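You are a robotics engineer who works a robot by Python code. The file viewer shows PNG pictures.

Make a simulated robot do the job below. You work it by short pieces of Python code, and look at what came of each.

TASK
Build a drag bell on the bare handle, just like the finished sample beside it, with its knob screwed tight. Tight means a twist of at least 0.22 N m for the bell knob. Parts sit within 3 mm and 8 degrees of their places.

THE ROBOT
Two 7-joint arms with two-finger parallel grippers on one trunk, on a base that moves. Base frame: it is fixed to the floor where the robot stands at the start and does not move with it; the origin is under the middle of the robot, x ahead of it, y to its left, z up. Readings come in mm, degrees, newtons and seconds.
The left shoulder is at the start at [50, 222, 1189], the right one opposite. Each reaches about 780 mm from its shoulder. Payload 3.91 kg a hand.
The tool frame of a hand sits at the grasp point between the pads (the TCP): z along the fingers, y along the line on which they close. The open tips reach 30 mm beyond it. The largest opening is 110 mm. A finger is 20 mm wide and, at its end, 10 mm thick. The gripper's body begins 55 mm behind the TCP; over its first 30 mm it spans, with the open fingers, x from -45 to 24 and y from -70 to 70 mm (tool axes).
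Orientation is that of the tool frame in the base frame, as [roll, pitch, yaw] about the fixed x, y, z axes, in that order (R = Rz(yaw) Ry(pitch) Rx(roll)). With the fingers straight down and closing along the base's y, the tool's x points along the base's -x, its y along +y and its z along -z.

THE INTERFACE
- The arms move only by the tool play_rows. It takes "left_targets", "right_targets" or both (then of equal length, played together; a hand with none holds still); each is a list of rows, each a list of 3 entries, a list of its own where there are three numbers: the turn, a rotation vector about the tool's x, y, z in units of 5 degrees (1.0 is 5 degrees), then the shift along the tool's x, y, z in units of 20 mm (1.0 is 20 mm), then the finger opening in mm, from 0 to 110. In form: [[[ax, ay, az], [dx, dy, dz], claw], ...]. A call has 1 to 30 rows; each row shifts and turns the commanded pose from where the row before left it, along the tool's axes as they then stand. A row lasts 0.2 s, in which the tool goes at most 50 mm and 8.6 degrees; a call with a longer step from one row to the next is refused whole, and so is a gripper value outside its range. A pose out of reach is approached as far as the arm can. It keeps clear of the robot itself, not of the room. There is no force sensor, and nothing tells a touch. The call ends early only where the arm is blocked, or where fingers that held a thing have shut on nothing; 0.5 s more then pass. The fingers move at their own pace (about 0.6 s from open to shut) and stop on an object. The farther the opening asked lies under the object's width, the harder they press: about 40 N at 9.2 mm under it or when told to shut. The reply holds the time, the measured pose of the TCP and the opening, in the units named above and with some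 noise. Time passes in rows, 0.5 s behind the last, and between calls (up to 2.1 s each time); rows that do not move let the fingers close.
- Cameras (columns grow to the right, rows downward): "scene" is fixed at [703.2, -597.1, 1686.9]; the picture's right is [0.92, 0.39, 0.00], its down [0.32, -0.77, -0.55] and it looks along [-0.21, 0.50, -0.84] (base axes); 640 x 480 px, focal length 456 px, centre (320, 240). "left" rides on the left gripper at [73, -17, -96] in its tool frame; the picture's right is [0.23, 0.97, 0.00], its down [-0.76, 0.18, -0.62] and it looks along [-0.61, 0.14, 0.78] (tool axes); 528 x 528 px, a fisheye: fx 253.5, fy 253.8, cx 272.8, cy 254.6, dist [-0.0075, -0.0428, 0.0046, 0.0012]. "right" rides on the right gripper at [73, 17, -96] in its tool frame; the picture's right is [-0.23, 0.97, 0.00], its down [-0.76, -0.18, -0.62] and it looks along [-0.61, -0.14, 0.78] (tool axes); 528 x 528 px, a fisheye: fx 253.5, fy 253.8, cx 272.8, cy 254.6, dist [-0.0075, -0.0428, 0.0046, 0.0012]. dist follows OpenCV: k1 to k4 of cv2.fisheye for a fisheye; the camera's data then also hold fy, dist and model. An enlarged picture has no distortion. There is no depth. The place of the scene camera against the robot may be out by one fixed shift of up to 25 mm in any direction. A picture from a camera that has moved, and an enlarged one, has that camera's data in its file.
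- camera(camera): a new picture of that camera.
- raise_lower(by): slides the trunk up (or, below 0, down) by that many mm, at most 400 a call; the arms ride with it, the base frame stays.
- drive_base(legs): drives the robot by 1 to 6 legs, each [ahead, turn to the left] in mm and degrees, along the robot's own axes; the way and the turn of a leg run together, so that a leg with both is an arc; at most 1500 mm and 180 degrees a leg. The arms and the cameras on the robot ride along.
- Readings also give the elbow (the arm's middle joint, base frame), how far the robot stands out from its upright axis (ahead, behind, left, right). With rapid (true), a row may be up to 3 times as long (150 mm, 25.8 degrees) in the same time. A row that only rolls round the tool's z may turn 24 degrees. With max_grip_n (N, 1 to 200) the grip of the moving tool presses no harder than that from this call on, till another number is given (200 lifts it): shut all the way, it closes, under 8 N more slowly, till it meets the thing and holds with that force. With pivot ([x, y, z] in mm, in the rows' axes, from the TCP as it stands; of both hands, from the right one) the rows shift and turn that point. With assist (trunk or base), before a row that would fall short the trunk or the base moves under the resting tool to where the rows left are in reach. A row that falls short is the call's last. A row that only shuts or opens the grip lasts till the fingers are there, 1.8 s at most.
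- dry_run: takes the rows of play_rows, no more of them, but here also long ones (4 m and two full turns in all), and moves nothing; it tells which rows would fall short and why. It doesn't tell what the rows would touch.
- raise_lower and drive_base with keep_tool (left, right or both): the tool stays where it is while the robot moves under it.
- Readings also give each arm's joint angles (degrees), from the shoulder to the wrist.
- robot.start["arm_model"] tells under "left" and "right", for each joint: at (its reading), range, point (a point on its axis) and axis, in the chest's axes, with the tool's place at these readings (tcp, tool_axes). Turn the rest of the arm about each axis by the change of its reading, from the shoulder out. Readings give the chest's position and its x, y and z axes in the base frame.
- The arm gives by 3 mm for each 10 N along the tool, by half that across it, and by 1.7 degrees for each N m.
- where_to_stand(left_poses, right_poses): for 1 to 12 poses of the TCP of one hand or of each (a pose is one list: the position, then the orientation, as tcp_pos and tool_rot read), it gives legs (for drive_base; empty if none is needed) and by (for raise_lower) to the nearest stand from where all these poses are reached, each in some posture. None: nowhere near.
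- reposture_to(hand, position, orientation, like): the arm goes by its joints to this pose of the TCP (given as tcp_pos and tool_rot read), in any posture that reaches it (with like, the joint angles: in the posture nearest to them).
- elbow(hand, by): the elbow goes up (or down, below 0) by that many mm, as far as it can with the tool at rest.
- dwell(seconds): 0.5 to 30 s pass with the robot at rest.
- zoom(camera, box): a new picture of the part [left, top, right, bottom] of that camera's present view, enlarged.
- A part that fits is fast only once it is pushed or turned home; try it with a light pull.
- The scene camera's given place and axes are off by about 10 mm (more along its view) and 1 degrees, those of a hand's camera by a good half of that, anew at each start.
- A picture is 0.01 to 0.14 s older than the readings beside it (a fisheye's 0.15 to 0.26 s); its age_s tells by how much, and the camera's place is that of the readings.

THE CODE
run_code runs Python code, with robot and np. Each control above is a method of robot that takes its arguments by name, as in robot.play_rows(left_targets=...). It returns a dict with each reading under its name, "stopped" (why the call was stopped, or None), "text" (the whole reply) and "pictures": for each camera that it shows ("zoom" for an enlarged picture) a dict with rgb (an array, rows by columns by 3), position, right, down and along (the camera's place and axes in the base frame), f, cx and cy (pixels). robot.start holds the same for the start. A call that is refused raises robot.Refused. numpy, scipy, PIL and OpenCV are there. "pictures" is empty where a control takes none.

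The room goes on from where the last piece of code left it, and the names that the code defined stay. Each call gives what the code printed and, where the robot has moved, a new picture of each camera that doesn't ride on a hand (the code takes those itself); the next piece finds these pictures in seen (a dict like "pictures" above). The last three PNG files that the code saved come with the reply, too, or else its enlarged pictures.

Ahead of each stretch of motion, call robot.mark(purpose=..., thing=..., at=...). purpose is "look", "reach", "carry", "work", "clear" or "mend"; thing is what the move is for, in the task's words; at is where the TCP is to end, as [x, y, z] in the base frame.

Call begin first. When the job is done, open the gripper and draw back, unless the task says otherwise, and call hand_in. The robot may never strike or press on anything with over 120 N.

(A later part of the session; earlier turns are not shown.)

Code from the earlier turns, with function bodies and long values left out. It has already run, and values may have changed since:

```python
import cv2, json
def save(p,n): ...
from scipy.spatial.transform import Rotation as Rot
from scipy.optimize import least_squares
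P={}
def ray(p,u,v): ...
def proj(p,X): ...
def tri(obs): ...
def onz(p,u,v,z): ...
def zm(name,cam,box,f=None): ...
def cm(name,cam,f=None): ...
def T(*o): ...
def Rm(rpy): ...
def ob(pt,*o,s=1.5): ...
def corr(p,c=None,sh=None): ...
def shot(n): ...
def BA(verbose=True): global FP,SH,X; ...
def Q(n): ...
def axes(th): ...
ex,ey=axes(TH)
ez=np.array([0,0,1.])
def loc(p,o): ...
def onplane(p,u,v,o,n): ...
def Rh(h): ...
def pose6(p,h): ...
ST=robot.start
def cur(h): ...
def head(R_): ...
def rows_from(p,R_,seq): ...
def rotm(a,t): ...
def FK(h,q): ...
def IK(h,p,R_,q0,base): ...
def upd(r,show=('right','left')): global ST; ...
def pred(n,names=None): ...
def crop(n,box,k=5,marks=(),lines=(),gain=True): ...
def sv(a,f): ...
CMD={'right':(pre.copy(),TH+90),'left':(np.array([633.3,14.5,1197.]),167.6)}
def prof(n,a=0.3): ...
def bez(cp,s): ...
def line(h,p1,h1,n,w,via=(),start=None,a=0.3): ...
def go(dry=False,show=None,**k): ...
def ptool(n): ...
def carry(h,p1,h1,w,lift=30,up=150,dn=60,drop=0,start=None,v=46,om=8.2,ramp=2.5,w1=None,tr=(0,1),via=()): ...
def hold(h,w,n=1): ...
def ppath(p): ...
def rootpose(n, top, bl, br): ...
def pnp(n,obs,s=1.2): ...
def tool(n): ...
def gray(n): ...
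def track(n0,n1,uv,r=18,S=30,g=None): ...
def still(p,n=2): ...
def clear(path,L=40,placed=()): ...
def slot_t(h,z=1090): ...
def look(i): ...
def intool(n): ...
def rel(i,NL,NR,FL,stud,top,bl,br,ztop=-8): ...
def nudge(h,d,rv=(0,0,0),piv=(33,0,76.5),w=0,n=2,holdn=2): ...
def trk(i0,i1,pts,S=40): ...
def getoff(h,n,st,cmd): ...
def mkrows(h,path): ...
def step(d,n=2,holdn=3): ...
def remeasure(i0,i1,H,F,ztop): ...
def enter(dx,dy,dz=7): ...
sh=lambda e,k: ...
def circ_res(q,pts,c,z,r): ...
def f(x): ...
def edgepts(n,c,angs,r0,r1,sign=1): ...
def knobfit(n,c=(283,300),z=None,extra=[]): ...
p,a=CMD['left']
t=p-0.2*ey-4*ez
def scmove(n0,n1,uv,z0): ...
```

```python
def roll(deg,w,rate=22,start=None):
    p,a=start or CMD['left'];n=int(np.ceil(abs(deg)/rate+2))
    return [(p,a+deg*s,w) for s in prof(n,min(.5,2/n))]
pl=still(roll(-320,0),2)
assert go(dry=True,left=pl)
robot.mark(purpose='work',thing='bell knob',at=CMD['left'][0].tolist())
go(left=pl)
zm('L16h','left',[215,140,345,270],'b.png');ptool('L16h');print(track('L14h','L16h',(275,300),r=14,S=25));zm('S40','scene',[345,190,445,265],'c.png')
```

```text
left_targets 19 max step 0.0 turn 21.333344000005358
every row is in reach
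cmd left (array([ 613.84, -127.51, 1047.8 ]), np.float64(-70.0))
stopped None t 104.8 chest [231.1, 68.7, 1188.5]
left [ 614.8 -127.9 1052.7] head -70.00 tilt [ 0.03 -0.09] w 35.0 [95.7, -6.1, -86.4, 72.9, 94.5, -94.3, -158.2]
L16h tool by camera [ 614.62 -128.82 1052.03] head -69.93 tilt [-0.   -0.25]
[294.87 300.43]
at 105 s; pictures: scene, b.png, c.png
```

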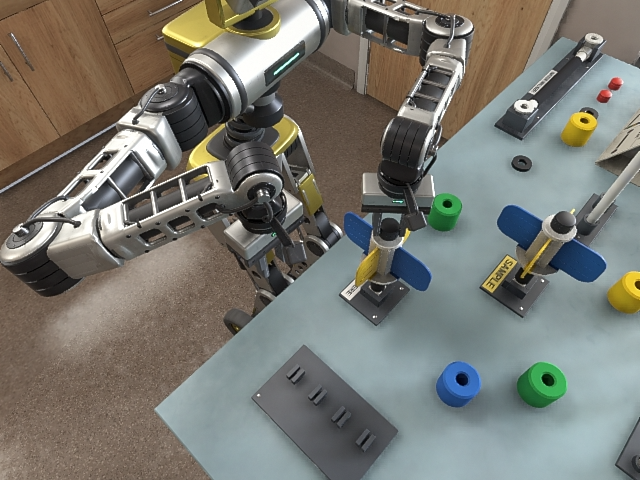

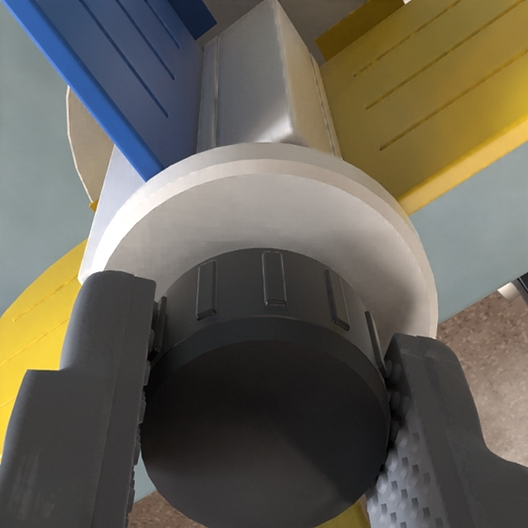

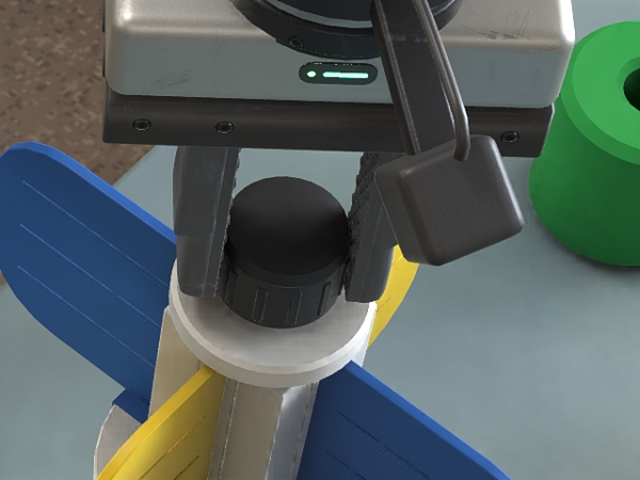

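```python
def capz(n):
    q=intool(n);c=proj(q,[0,0,40])[0];best=[]
    g=cv2.GaussianBlur(gray(n),(0,0),1.0);gx=cv2.Sobel(g,cv2.CV_32F,1,0);gy=cv2.Sobel(g,cv2.CV_32F,0,1)
    an=np.radians(np.arange(-65,66,2.5))
    def score(x):
        s=0
        for r,dz in((27.8,0),(29.15,1.55)):
            uv=proj(q,np.stack([x[0]+r*np.cos(an),x[1]+r*np.sin(an),0*an+x[2]+dz],1)).astype(np.float32);t=np.gradient(uv,axis=0);t/=np.linalg.norm(t,axis=1)[:,None]
            f=lambda im:cv2.remap(im,uv[None,:,0],uv[None,:,1],cv2.INTER_LINEAR)[0]
            s+=np.sqrt(np.abs(f(gx)*t[:,1]-f(gy)*t[:,0])).mean()
        return -s
    from scipy.optimize import minimize
    G_=sorted([(score((x,y,z)),x,y,z) for x in np.arange(-3,3,.5) for y in np.arange(-2,2.1,.5) for z in np.arange(31,46,1.)])[:6]
    r=min((minimize(score,g_[1:],method='Nelder-Mead',options=dict(initial_simplex=np.array(g_[1:])+np.vstack([np.zeros(3),np.eye(3)*.3]))) for g_ in G_),key=lambda r:r.fun);print(n,'cap in tool',r.x,round(r.fun,1));return r.x
capz('L15h');capz('L16h')
def stroke(up,down,deg=320):
    p,a=CMD['left'];p2=p+up*ez
    pl=[(p2,a,0),(p2,a,47)]+roll(deg,47,23.5,start=(p2,a))+[(p2,a+deg,0)]
    assert go(dry=True,left=pl);go(left=pl)
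    p,a=CMD['left'];p2=p-down*ez
    pl=still(roll(-deg,0,start=(p2,a)),2)
    return pl
pl=stroke(2.7,2.0)
zm('L17h','left',[215,140,345,270],'a.png');capz('L17h')
assert 33<ST['left_width']<38
go(left=pl)
zm('L18h','left',[215,140,345,270],'b.png');ptool('L18h');capz('L18h');zm('S41','scene',[345,190,445,265],'c.png')
```

```text
L15h cap in tool [-0.51  0.66 40.78] -16.1
L16h cap in tool [-1.02  0.76 39.97] -13.9
left_targets 19 max step 2.7000000000000455 turn 22.8571428571429
every row is in reach
cmd left (array([ 613.84, -127.51, 1050.5 ]), np.float64(250.0))
stopped None t 110.5 chest [232.4, 67.6, 1190.4]
left [ 611.8 -127.4 1051.5] head -110.00 tilt [-0.06  0.13] w 35.1 [106.7, -7.0, -100.7, 72.9, 109.8, -83.3, 159.6]
L17h cap in tool [ 0.39  0.37 39.22] -15.6
cmd left (array([ 613.84, -127.51, 1048.5 ]), np.float64(-70.0))
stopped None t 114.4 chest [232.4, 66.8, 1188.1]
left [ 614.2 -128.5 1051.1] head -70.10 tilt [ 0.07 -0.19] w 35.1 [95.7, -6.1, -86.8, 73.0, 94.6, -94.0, -158.2]
L18h tool by camera [ 613.43 -128.83 1051.06] head -70.01 tilt [ 0.07 -0.18]
L18h cap in tool [-0.03  0.61 38.1 ] -13.6
at 114 s; pictures: scene, a.png, b.png, c.png
```

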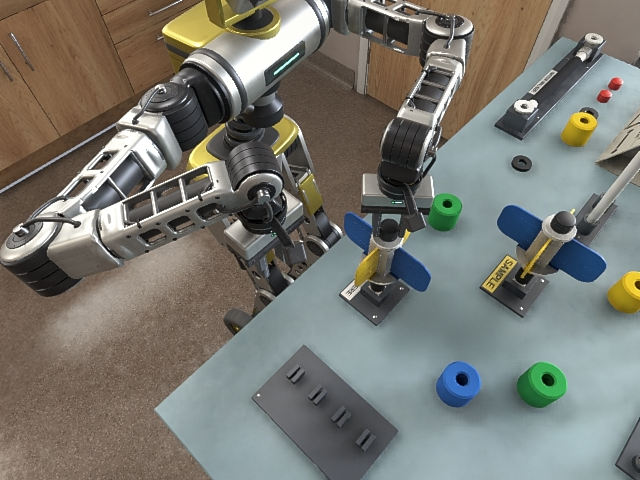

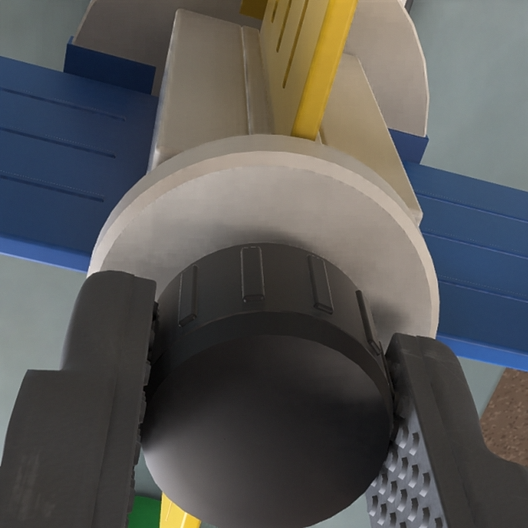

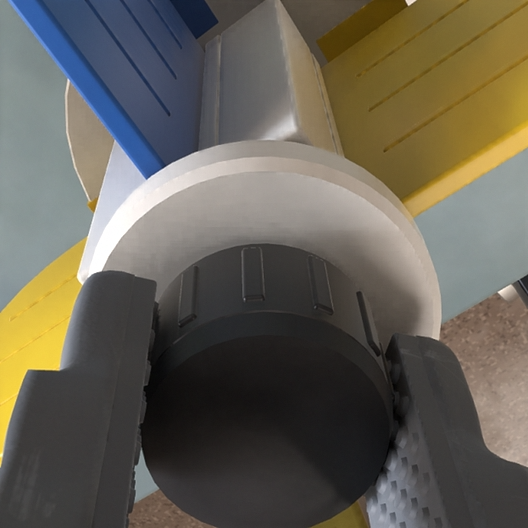

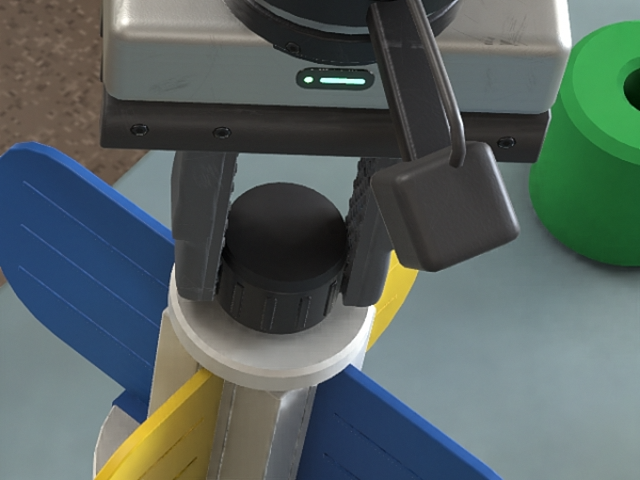

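```python
def ribs(n,z0=16,z1=30,c=(0.3,0)):
    q=intool(n);an=np.arange(-45,45,.25);g=gray(n)
    im=[]
    for z in np.arange(z0,z1,.5):
        uv=proj(q,np.stack([c[0]+18.6*np.cos(np.radians(an)),c[1]+18.6*np.sin(np.radians(an)),0*an+z],1)).astype(np.float32);im.append(cv2.remap(g,uv[None,:,0],uv[None,:,1],cv2.INTER_LINEAR)[0])
    return an,np.array(im)
def cycle(i,up=0.6,down=2.0):
    pl=stroke(up,down)
    zm(f'L{i}a','left',[215,140,345,270],'a.png');capz(f'L{i}a')
    assert 33<ST['left_width']<38
    go(left=pl)
    zm(f'L{i}b','left',[215,140,345,270],'b.png');ptool(f'L{i}b');capz(f'L{i}b');zm(f'S{i}b','scene',[345,190,445,265],'c.png');cm(f'L{i}w','left')
    print('knob top',track('S40',f'S{i}b',(285,178),r=25,S=20)-[285,178],'fin',track('S40',f'S{i}b',(25,145),r=20,S=15)-[25,145])
cycle(50)
```

```text
left_targets 19 max step 0.599999999999909 turn 22.8571428571429
every row is in reach
cmd left (array([ 613.84, -127.51, 1049.1 ]), np.float64(250.0))
stopped None t 120.1 chest [232.5, 66.8, 1188.1]
left [ 614.4 -128.6 1051.5] head -110.00 tilt [ 0.09 -0.03] w 35.5 [106.5, -7.0, -100.6, 72.8, 109.4, -83.3, 159.6]
L50a cap in tool [ 0.84  0.25 37.8 ] -16.9
cmd left (array([ 613.84, -127.51, 1047.1 ]), np.float64(-70.0))
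stopped None t 124.0 chest [232.1, 67.5, 1186.2]
left [ 613.9 -127.6 1049.2] head -70.00 tilt [0.09 0.03] w 35.5 [95.5, -6.3, -86.7, 72.8, 94.4, -94.3, -158.1]
L50b tool by camera [ 614.9  -128.79 1050.04] head -70.07 tilt [ 0.13 -0.06]
L50b cap in tool [ 0.53  0.44 37.02] -13.4
knob top [-2.99  9.67] fin [0.05 0.97]
at 124 s; pictures: scene, a.png, b.png, c.png
```

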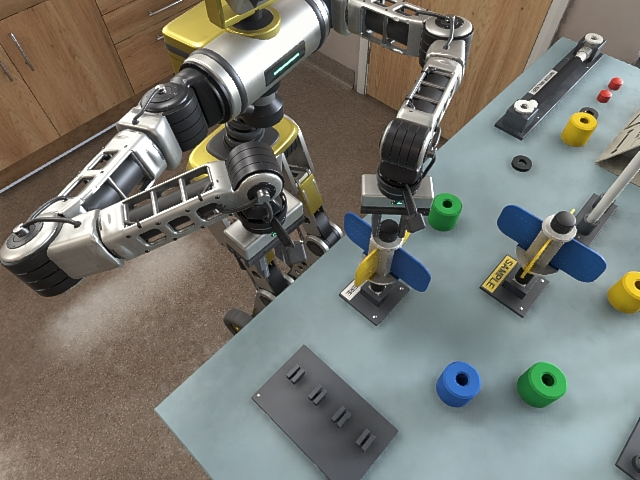

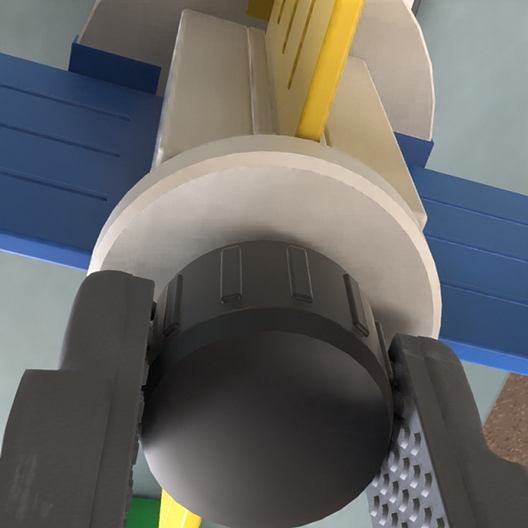

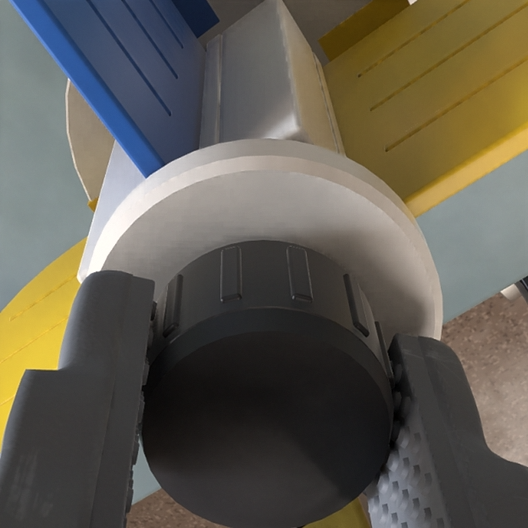

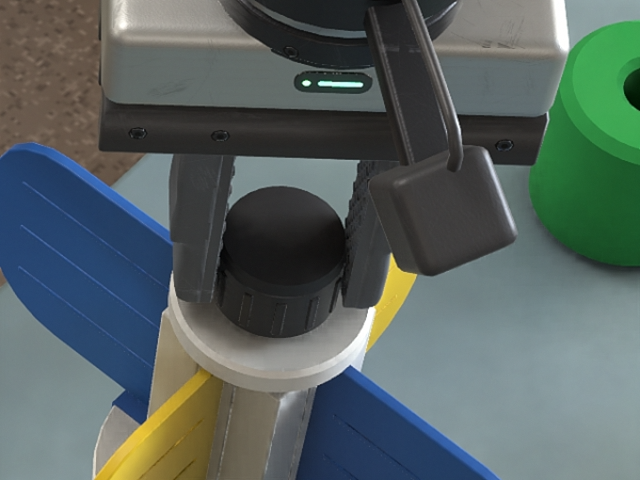

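```python
zm('L51z','left',[205,170,345,310],'a.png')
def knobfit2(n,c):
    q=intool(n);top=edgepts(n,c,np.arange(40,141,10),80,120);bot=edgepts(n,(c[0],c[1]-85),np.arange(-140,-39,10),75,120)
    so=least_squares(lambda x:np.r_[circ_res(q,top,x[:2],x[2],17.08),circ_res(q,bot,x[:2],x[2]+23.8,18.49)],[0,0,10],loss='cauchy',f_scale=.2);print(n,so.x,'bottom edge z',so.x[2]+23.8,so.fun)
knobfit2('L12z',(284,288));knobfit2('L51z',(286,282))
for n in('S39','S40','S41','S50b'):
    bs=edgepts(n,(280,283),np.arange(50,131,10),35,65)
    so=least_squares(lambda x:circ_res(Q(n),bs,X['stud'][:2]+x[1]*np.array([.98,.19]),x[0],18.2),[1018,0],loss='cauchy',f_scale=.2);print(n,so.x,track('S36',n,(105,420))-[105,420],track('S36',n,(215,378),r=12,S=10)-[215,378])
```

```text
L12z [-0.87  0.26 10.33] bottom edge z 34.133359797132016 [ 0.05  0.01 -0.    0.07  0.01 -0.12  0.03  0.02 -0.02 -3.3  -0.05 -0.04  0.02  0.03  0.07  0.02  0.05 -0.01  0.01 -0.04 -0.04 -0.1 ]
L51z [ 0.48  0.21 10.08] bottom edge z 33.87739380247214 [-0.05 -0.05  0.04  0.32 -0.01 -0.08 -0.04  0.05 -0.03 -0.01  0.12 -0.15 -0.03  0.02  0.01 -0.   -0.02  0.09  0.03 -0.    0.08 -0.43]
S39 [1021.46    0.65] [ 0.89 -1.69] [ 0.65 -0.94]
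S40 [1021.34   -0.05] [ 0.98 -3.05] [-0.49 -3.95]
S41 [1018.46   -0.13] [ 0.94 -2.64] [-3.32 -1.88]
S50b [1016.54   -0.18] [ 0.55 -2.33] [-3.85 -0.98]
at 124 s; pictures: a.png
```

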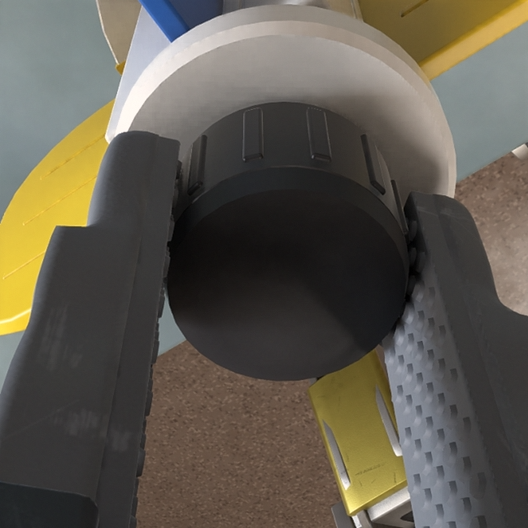

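```python
cycle(52,up=0.4,down=2.0)
```

```text
left_targets 19 max step 0.40000000000009095 turn 22.8571428571429
every row is in reach
cmd left (array([ 613.84, -127.51, 1047.5 ]), np.float64(250.0))
stopped None t 129.7 chest [232.0, 67.4, 1188.6]
left [ 613.6 -128.1 1049.3] head -109.80 tilt [0.29 0.21] w 35.3 [105.8, -7.1, -100.1, 72.5, 108.5, -83.8, 159.8]
L52a cap in tool [ 0.4   0.49 35.86] -16.2
cmd left (array([ 613.84, -127.51, 1045.5 ]), np.float64(-70.0))
stopped None t 134.0 chest [233.1, 67.8, 1189.6]
left [ 613.5 -128.4 1048.1] head -70.10 tilt [ 0.22 -0.03] w 35.3 [94.9, -6.2, -86.6, 73.3, 93.6, -94.1, -157.9]
L52b tool by camera [ 614.95 -129.71 1048.3 ] head -69.93 tilt [ 0.31 -0.07]
L52b cap in tool [-0.05  0.6  35.06] -13.3
knob top [-4.45 10.99] fin [-0.4   0.75]
at 134 s; pictures: scene, a.png, b.png, c.png
```

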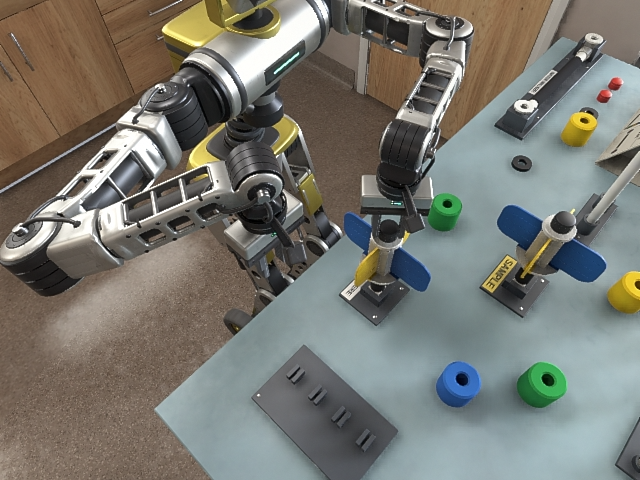

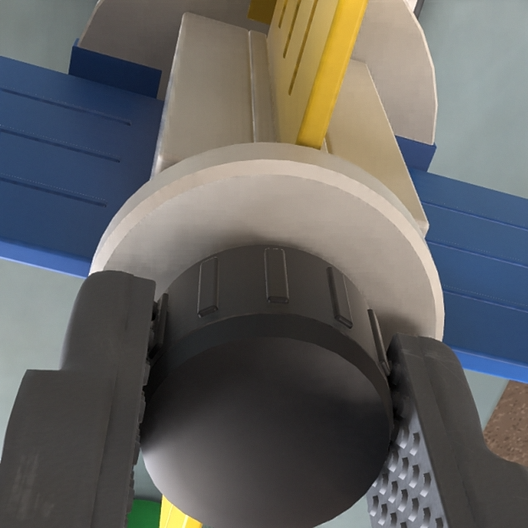

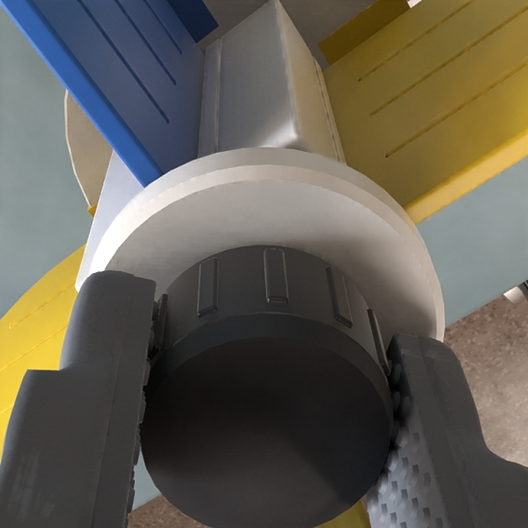

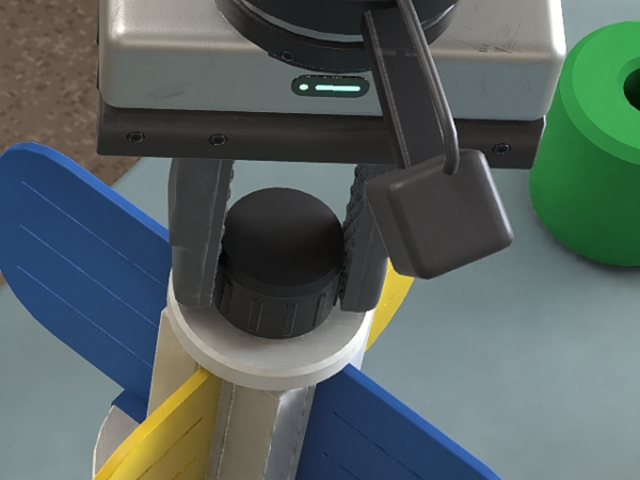

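```python
def lag(n):
    w=lambda x:(x+180)%360-180
    a,b=w(head(tool(n)[1])-CMD['left'][1]),w(head(cur('left')[1])-CMD['left'][1]);print('lag',round(a,2),round(b,2));return (a+b)/2
def ribshift(n0,n1):
    f=lambda n:(lambda p:p-p.mean())(cv2.GaussianBlur(np.abs(np.diff(ribs(n,20,30)[1].mean(0),2))[None],(0,0),3)[0])
    a,b=f(n0),f(n1);c=[np.dot(a[60:-60],np.roll(b,-k)[60:-60]) for k in range(-60,61)];s=(np.argmax(c)-60)*.25;print('rib shift',s);return s
ribshift('L52a','L52b');ribshift('L50a','L50b');ribshift('L50a','L52a')
stroke(1.0,0)
zm('L53a','left',[215,140,345,270],'a.png');capz('L53a');lag('L53a')
for k in range(3):
    p,a=CMD['left'];go(left=still(roll(-105,0,rate=18,start=(p-(1.0 if k==0 else 0.3)*ez,a)),2))
    n=f'L53b{k}';zm(n,'left',[215,140,345,270],'b.png');l_=lag(n);s_=ribshift('L53a',n)
    if l_>0.3 or abs(s_)>2: break
capz(n);zm('S53','scene',[345,190,445,265],'c.png')
```

```text
rib shift -0.25
rib shift 0.0
rib shift -10.5
left_targets 19 max step 1.0 turn 22.8571428571429
every row is in reach
cmd left (array([ 613.84, -127.51, 1046.5 ]), np.float64(250.0))
stopped None t 139.7 chest [231.1, 67.3, 1187.8]
left [ 613.7 -128.5 1048.4] head -109.60 tilt [0.16 0.15] w 34.9 [105.6, -6.7, -99.8, 73.3, 108.1, -83.8, 160.5]
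L53a cap in tool [ 0.98  0.61 35.08] -16.5
lag 0.29 0.4
cmd left (array([ 613.84, -127.51, 1045.5 ]), np.float64(145.0))
stopped None t 141.8 chest [231.6, 67.0, 1189.1]
left [ 613.8 -128.2 1048. ] head 144.90 tilt [ 0.22 -0.03] w 34.9 [100.6, -6.0, -93.7, 73.6, 101.3, -88.4, 56.6]
lag 0.05 -0.1
rib shift 0.0
cmd left (array([ 613.84, -127.51, 1045.2 ]), np.float64(40.0))
stopped None t 143.9 chest [232.5, 67.1, 1188.6]
left [ 613.8 -127.6 1047.7] head 40.70 tilt [-0.01 -0.14] w 35.4 [97.6, -6.0, -90.0, 73.0, 97.5, -91.3, -47.8]
lag 0.75 0.7
rib shift -6.5
L53b1 cap in tool [-1.19 -0.28 34.06] -17.9
at 144 s; pictures: scene, a.png, b.png, c.png
```

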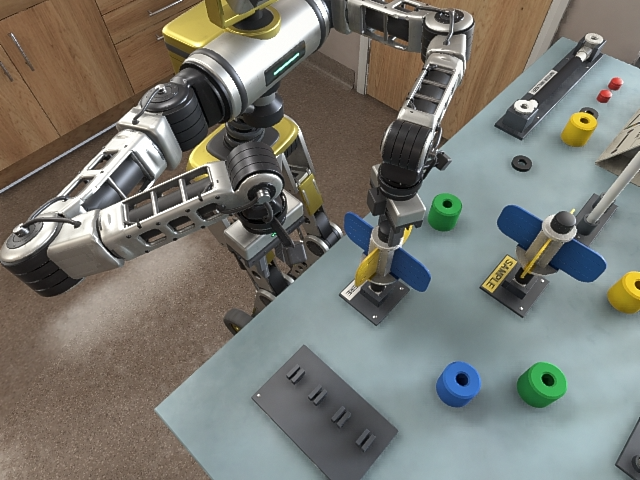

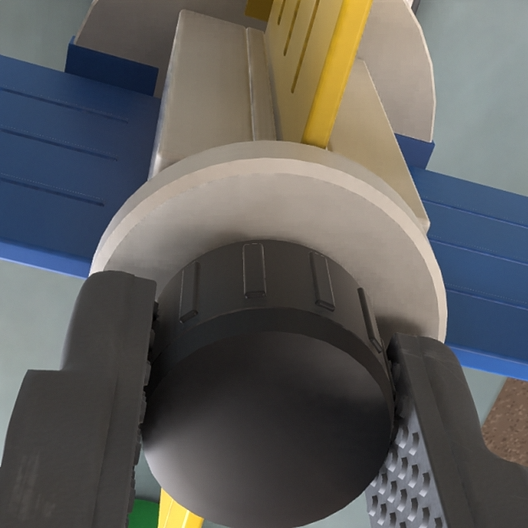

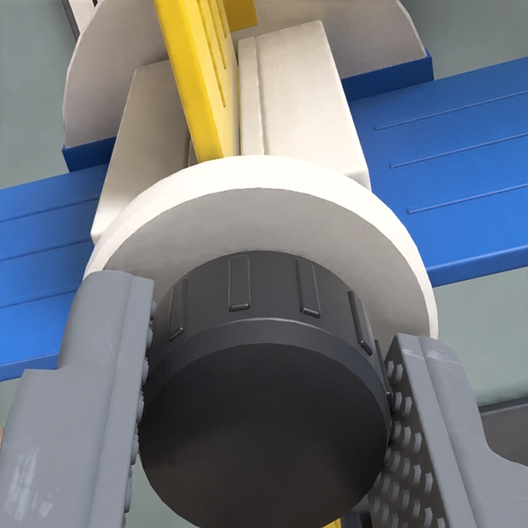

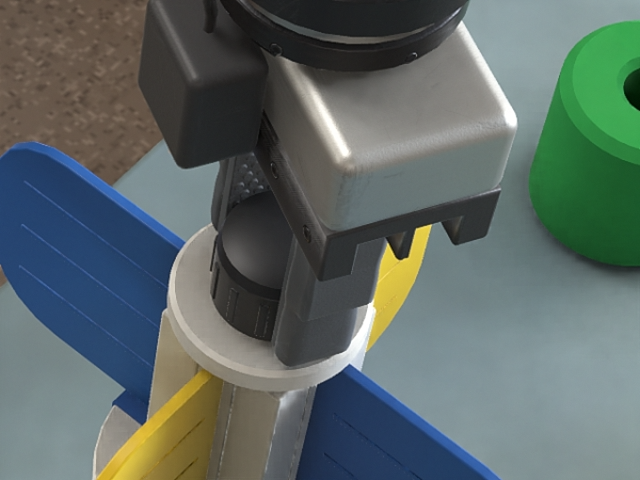

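```python
cm('L54a','left');j0=ST['left_joint angles']
robot.mark(purpose='clear',thing='bell knob',at=[600,60,1150])
go(left=still(hold('left',56),2))
cm('L54b','left','a.png');lag('L54b');print(np.array(ST['left_joint angles'])-j0)
zm('S54','scene',[345,190,445,265],'c.png');zm('L54h','left',[215,140,345,270],'b.png')
# hand's turn from the far background in the two pictures
a,b=[cv2.cvtColor(P[n]['rgb'],cv2.COLOR_RGB2GRAY) for n in('L54a','L54b')]
m=np.zeros_like(a);cv2.circle(m,(272,255),245,255,-1);m[265:]=0;m[60:,120:430]=0;m[:,200:330]=0
p0=cv2.goodFeaturesToTrack(a,150,0.01,6,mask=m);p1,s_,_=cv2.calcOpticalFlowPyrLK(a,b,p0,None,winSize=(15,15))
q=intool('L54a');az=lambda u:(lambda d:np.degrees(np.arctan2(d[1],d[0])))(ray(q,*u)[1])
D0=np.array([ray(q,*u)[1] for u in p0[:,0]]);D1=np.array([ray(q,*u)[1] for u in p1[:,0]])
so=least_squares(lambda x:(Rot.from_rotvec(np.radians(x)).apply(D1)-D0).ravel()*253,[0,0,0],loss='cauchy',f_scale=.3);print('turn',so.x,len(D0),np.median(np.abs(so.fun)))
```

```text
cmd left (array([ 613.84, -127.51, 1045.2 ]), np.float64(40.0))
stopped None t 144.9 chest [232.4, 67.1, 1188.6]
left [ 613.7 -127.6 1047.7] head 40.20 tilt [-0.01 -0.14] w 56.1 [97.6, -6.0, -90.0, 73.0, 97.5, -91.4, -48.3]
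lag 0.17 0.2
[ 0.   0.   0.   0.   0.  -0.1 -0.5]
turn [-0.1   0.01  0.82] 76 0.10453621938110719
at 145 s; pictures: scene, a.png, c.png, b.png
```

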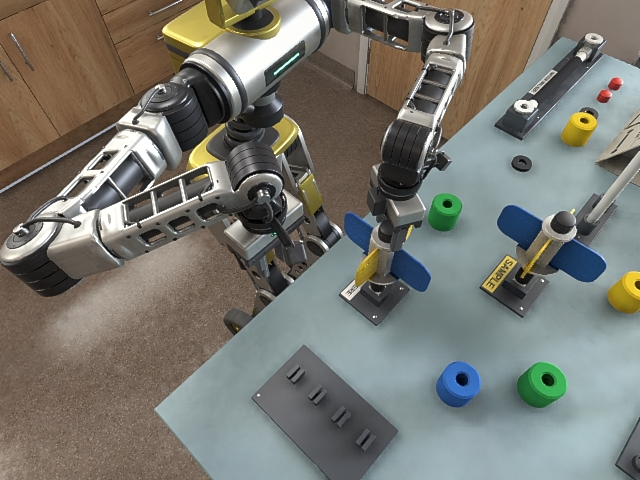

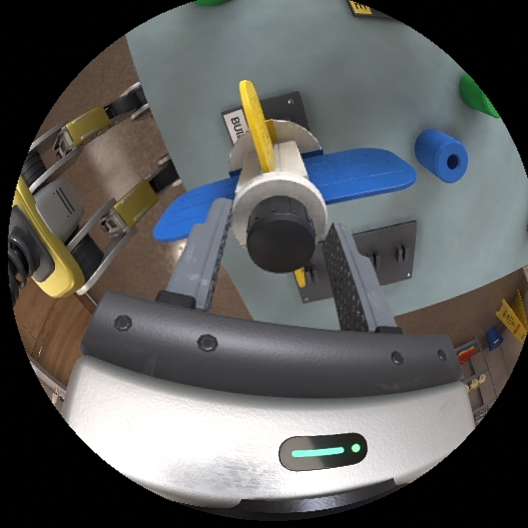

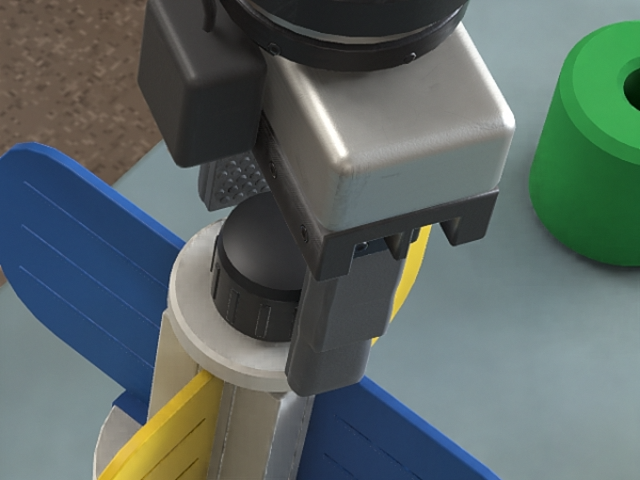

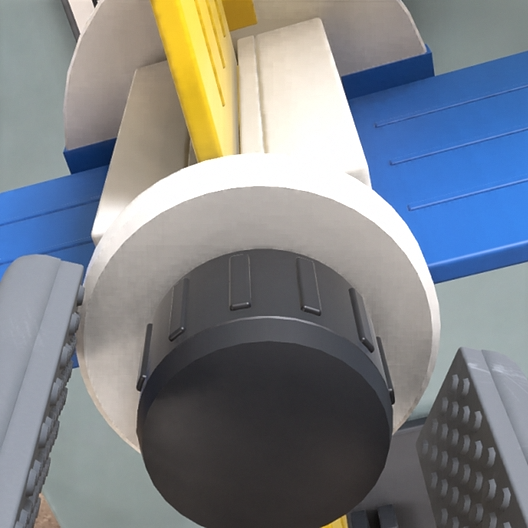

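```python
pl=still(carry('left',np.array([590,70,1140.]),CMD['left'][1],56,lift=35,up=40,dn=0,drop=0,v=42),1)
assert go(dry=True,left=pl)
robot.mark(purpose='clear',thing='bell knob',at=[590,70,1140])
go(left=pl)
zm('SF1','scene',[330,205,450,295],'a.png');zm('SF2','scene',[492,198,612,288],'b.png');zm('SF3','scene',[357,212,417,257],'c.png');cm('SF','scene')
for k,uv in dict(green=(446,210),blue=(458,383),green2=(541,384),yellow=(627,290),ring=(521,163),sample=(560,225),yellow2=(579,128)).items(): print(k,track('S0','SF',uv,r=12,S=8)-uv)
```

```text
left_targets 10 max step 38.35215489388379 turn 0.0
every row is in reach
cmd left (array([ 590.,   70., 1140.]), 40.0)
stopped None t 147.1 chest [232.4, 67.2, 1188.9]
left [ 586.9   73.8 1142.5] head 40.20 tilt [ 0.05 -0.22] w 56.1 [105.5, 31.2, -78.4, 112.9, 110.2, -102.2, -42.1]
green [-0.18  0.03]
blue [-0.01  0.01]
green2 [ 0.04 -0.05]
yellow [ 0.1 -0. ]
ring [-0.03  0.01]
sample [-0.03  0.01]
yellow2 [ 0.05 -0.03]
at 147 s; pictures: scene, a.png, b.png, c.png
```

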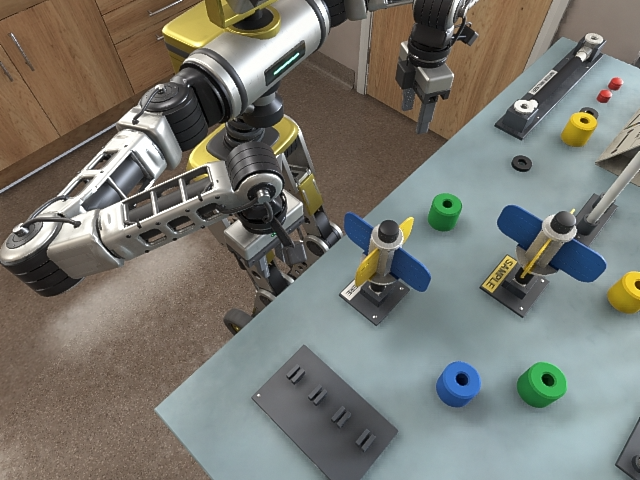

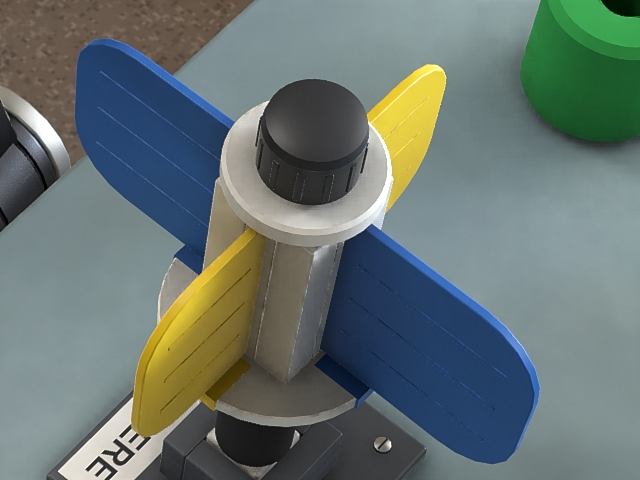

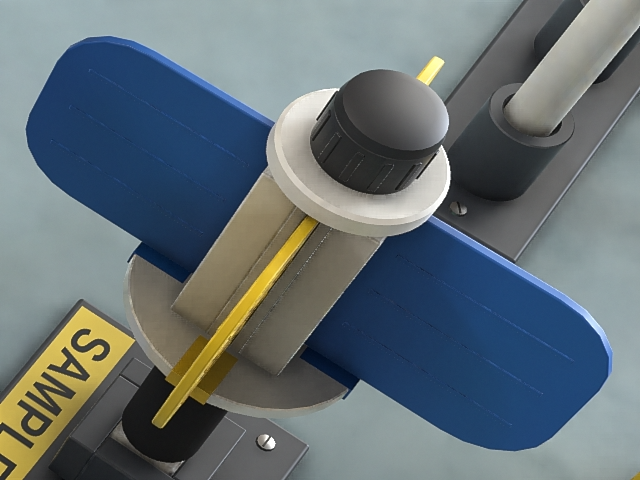

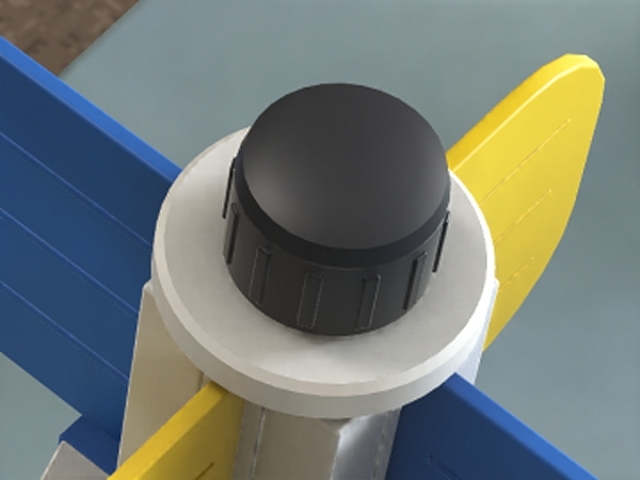

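```python
axS=X['stud']+(X['scr4']+X['scr5']-X['scr1']-X['scr2'])/2
for n,ax,capp,knp in(('SF3',X['stud'],[(322,382),(163,240),(488,260)],[(338,83),(338,249),(243,160)]),('S28s',axS,[(320,384),(127,230),(200,334)],[(340,85),(385,248),(461,188)])):
    print(n,[ (lambda s:(s.x.round(1),s.fun.round(1)))(least_squares(lambda x:circ_res(Q(n),pts,ax[:2],x[0],r),[z])) for pts,r,z in((capp,27.85,1012),(knp,17.08,1037))])
```

```text
SF3 [(array([1014.3]), array([-0.2,  0.2, -0.7])), (array([1038.2]), array([-0. , -0. , -0.3]))]
S28s [(array([1014.9]), array([ 0.6, -0.2, -0.3])), (array([1038.8]), array([ 0.,  0., -0.]))]
at 147 s; pictures: none, as the robot has not moved
```

Request:
hand_in()

```text
Handed in.
```

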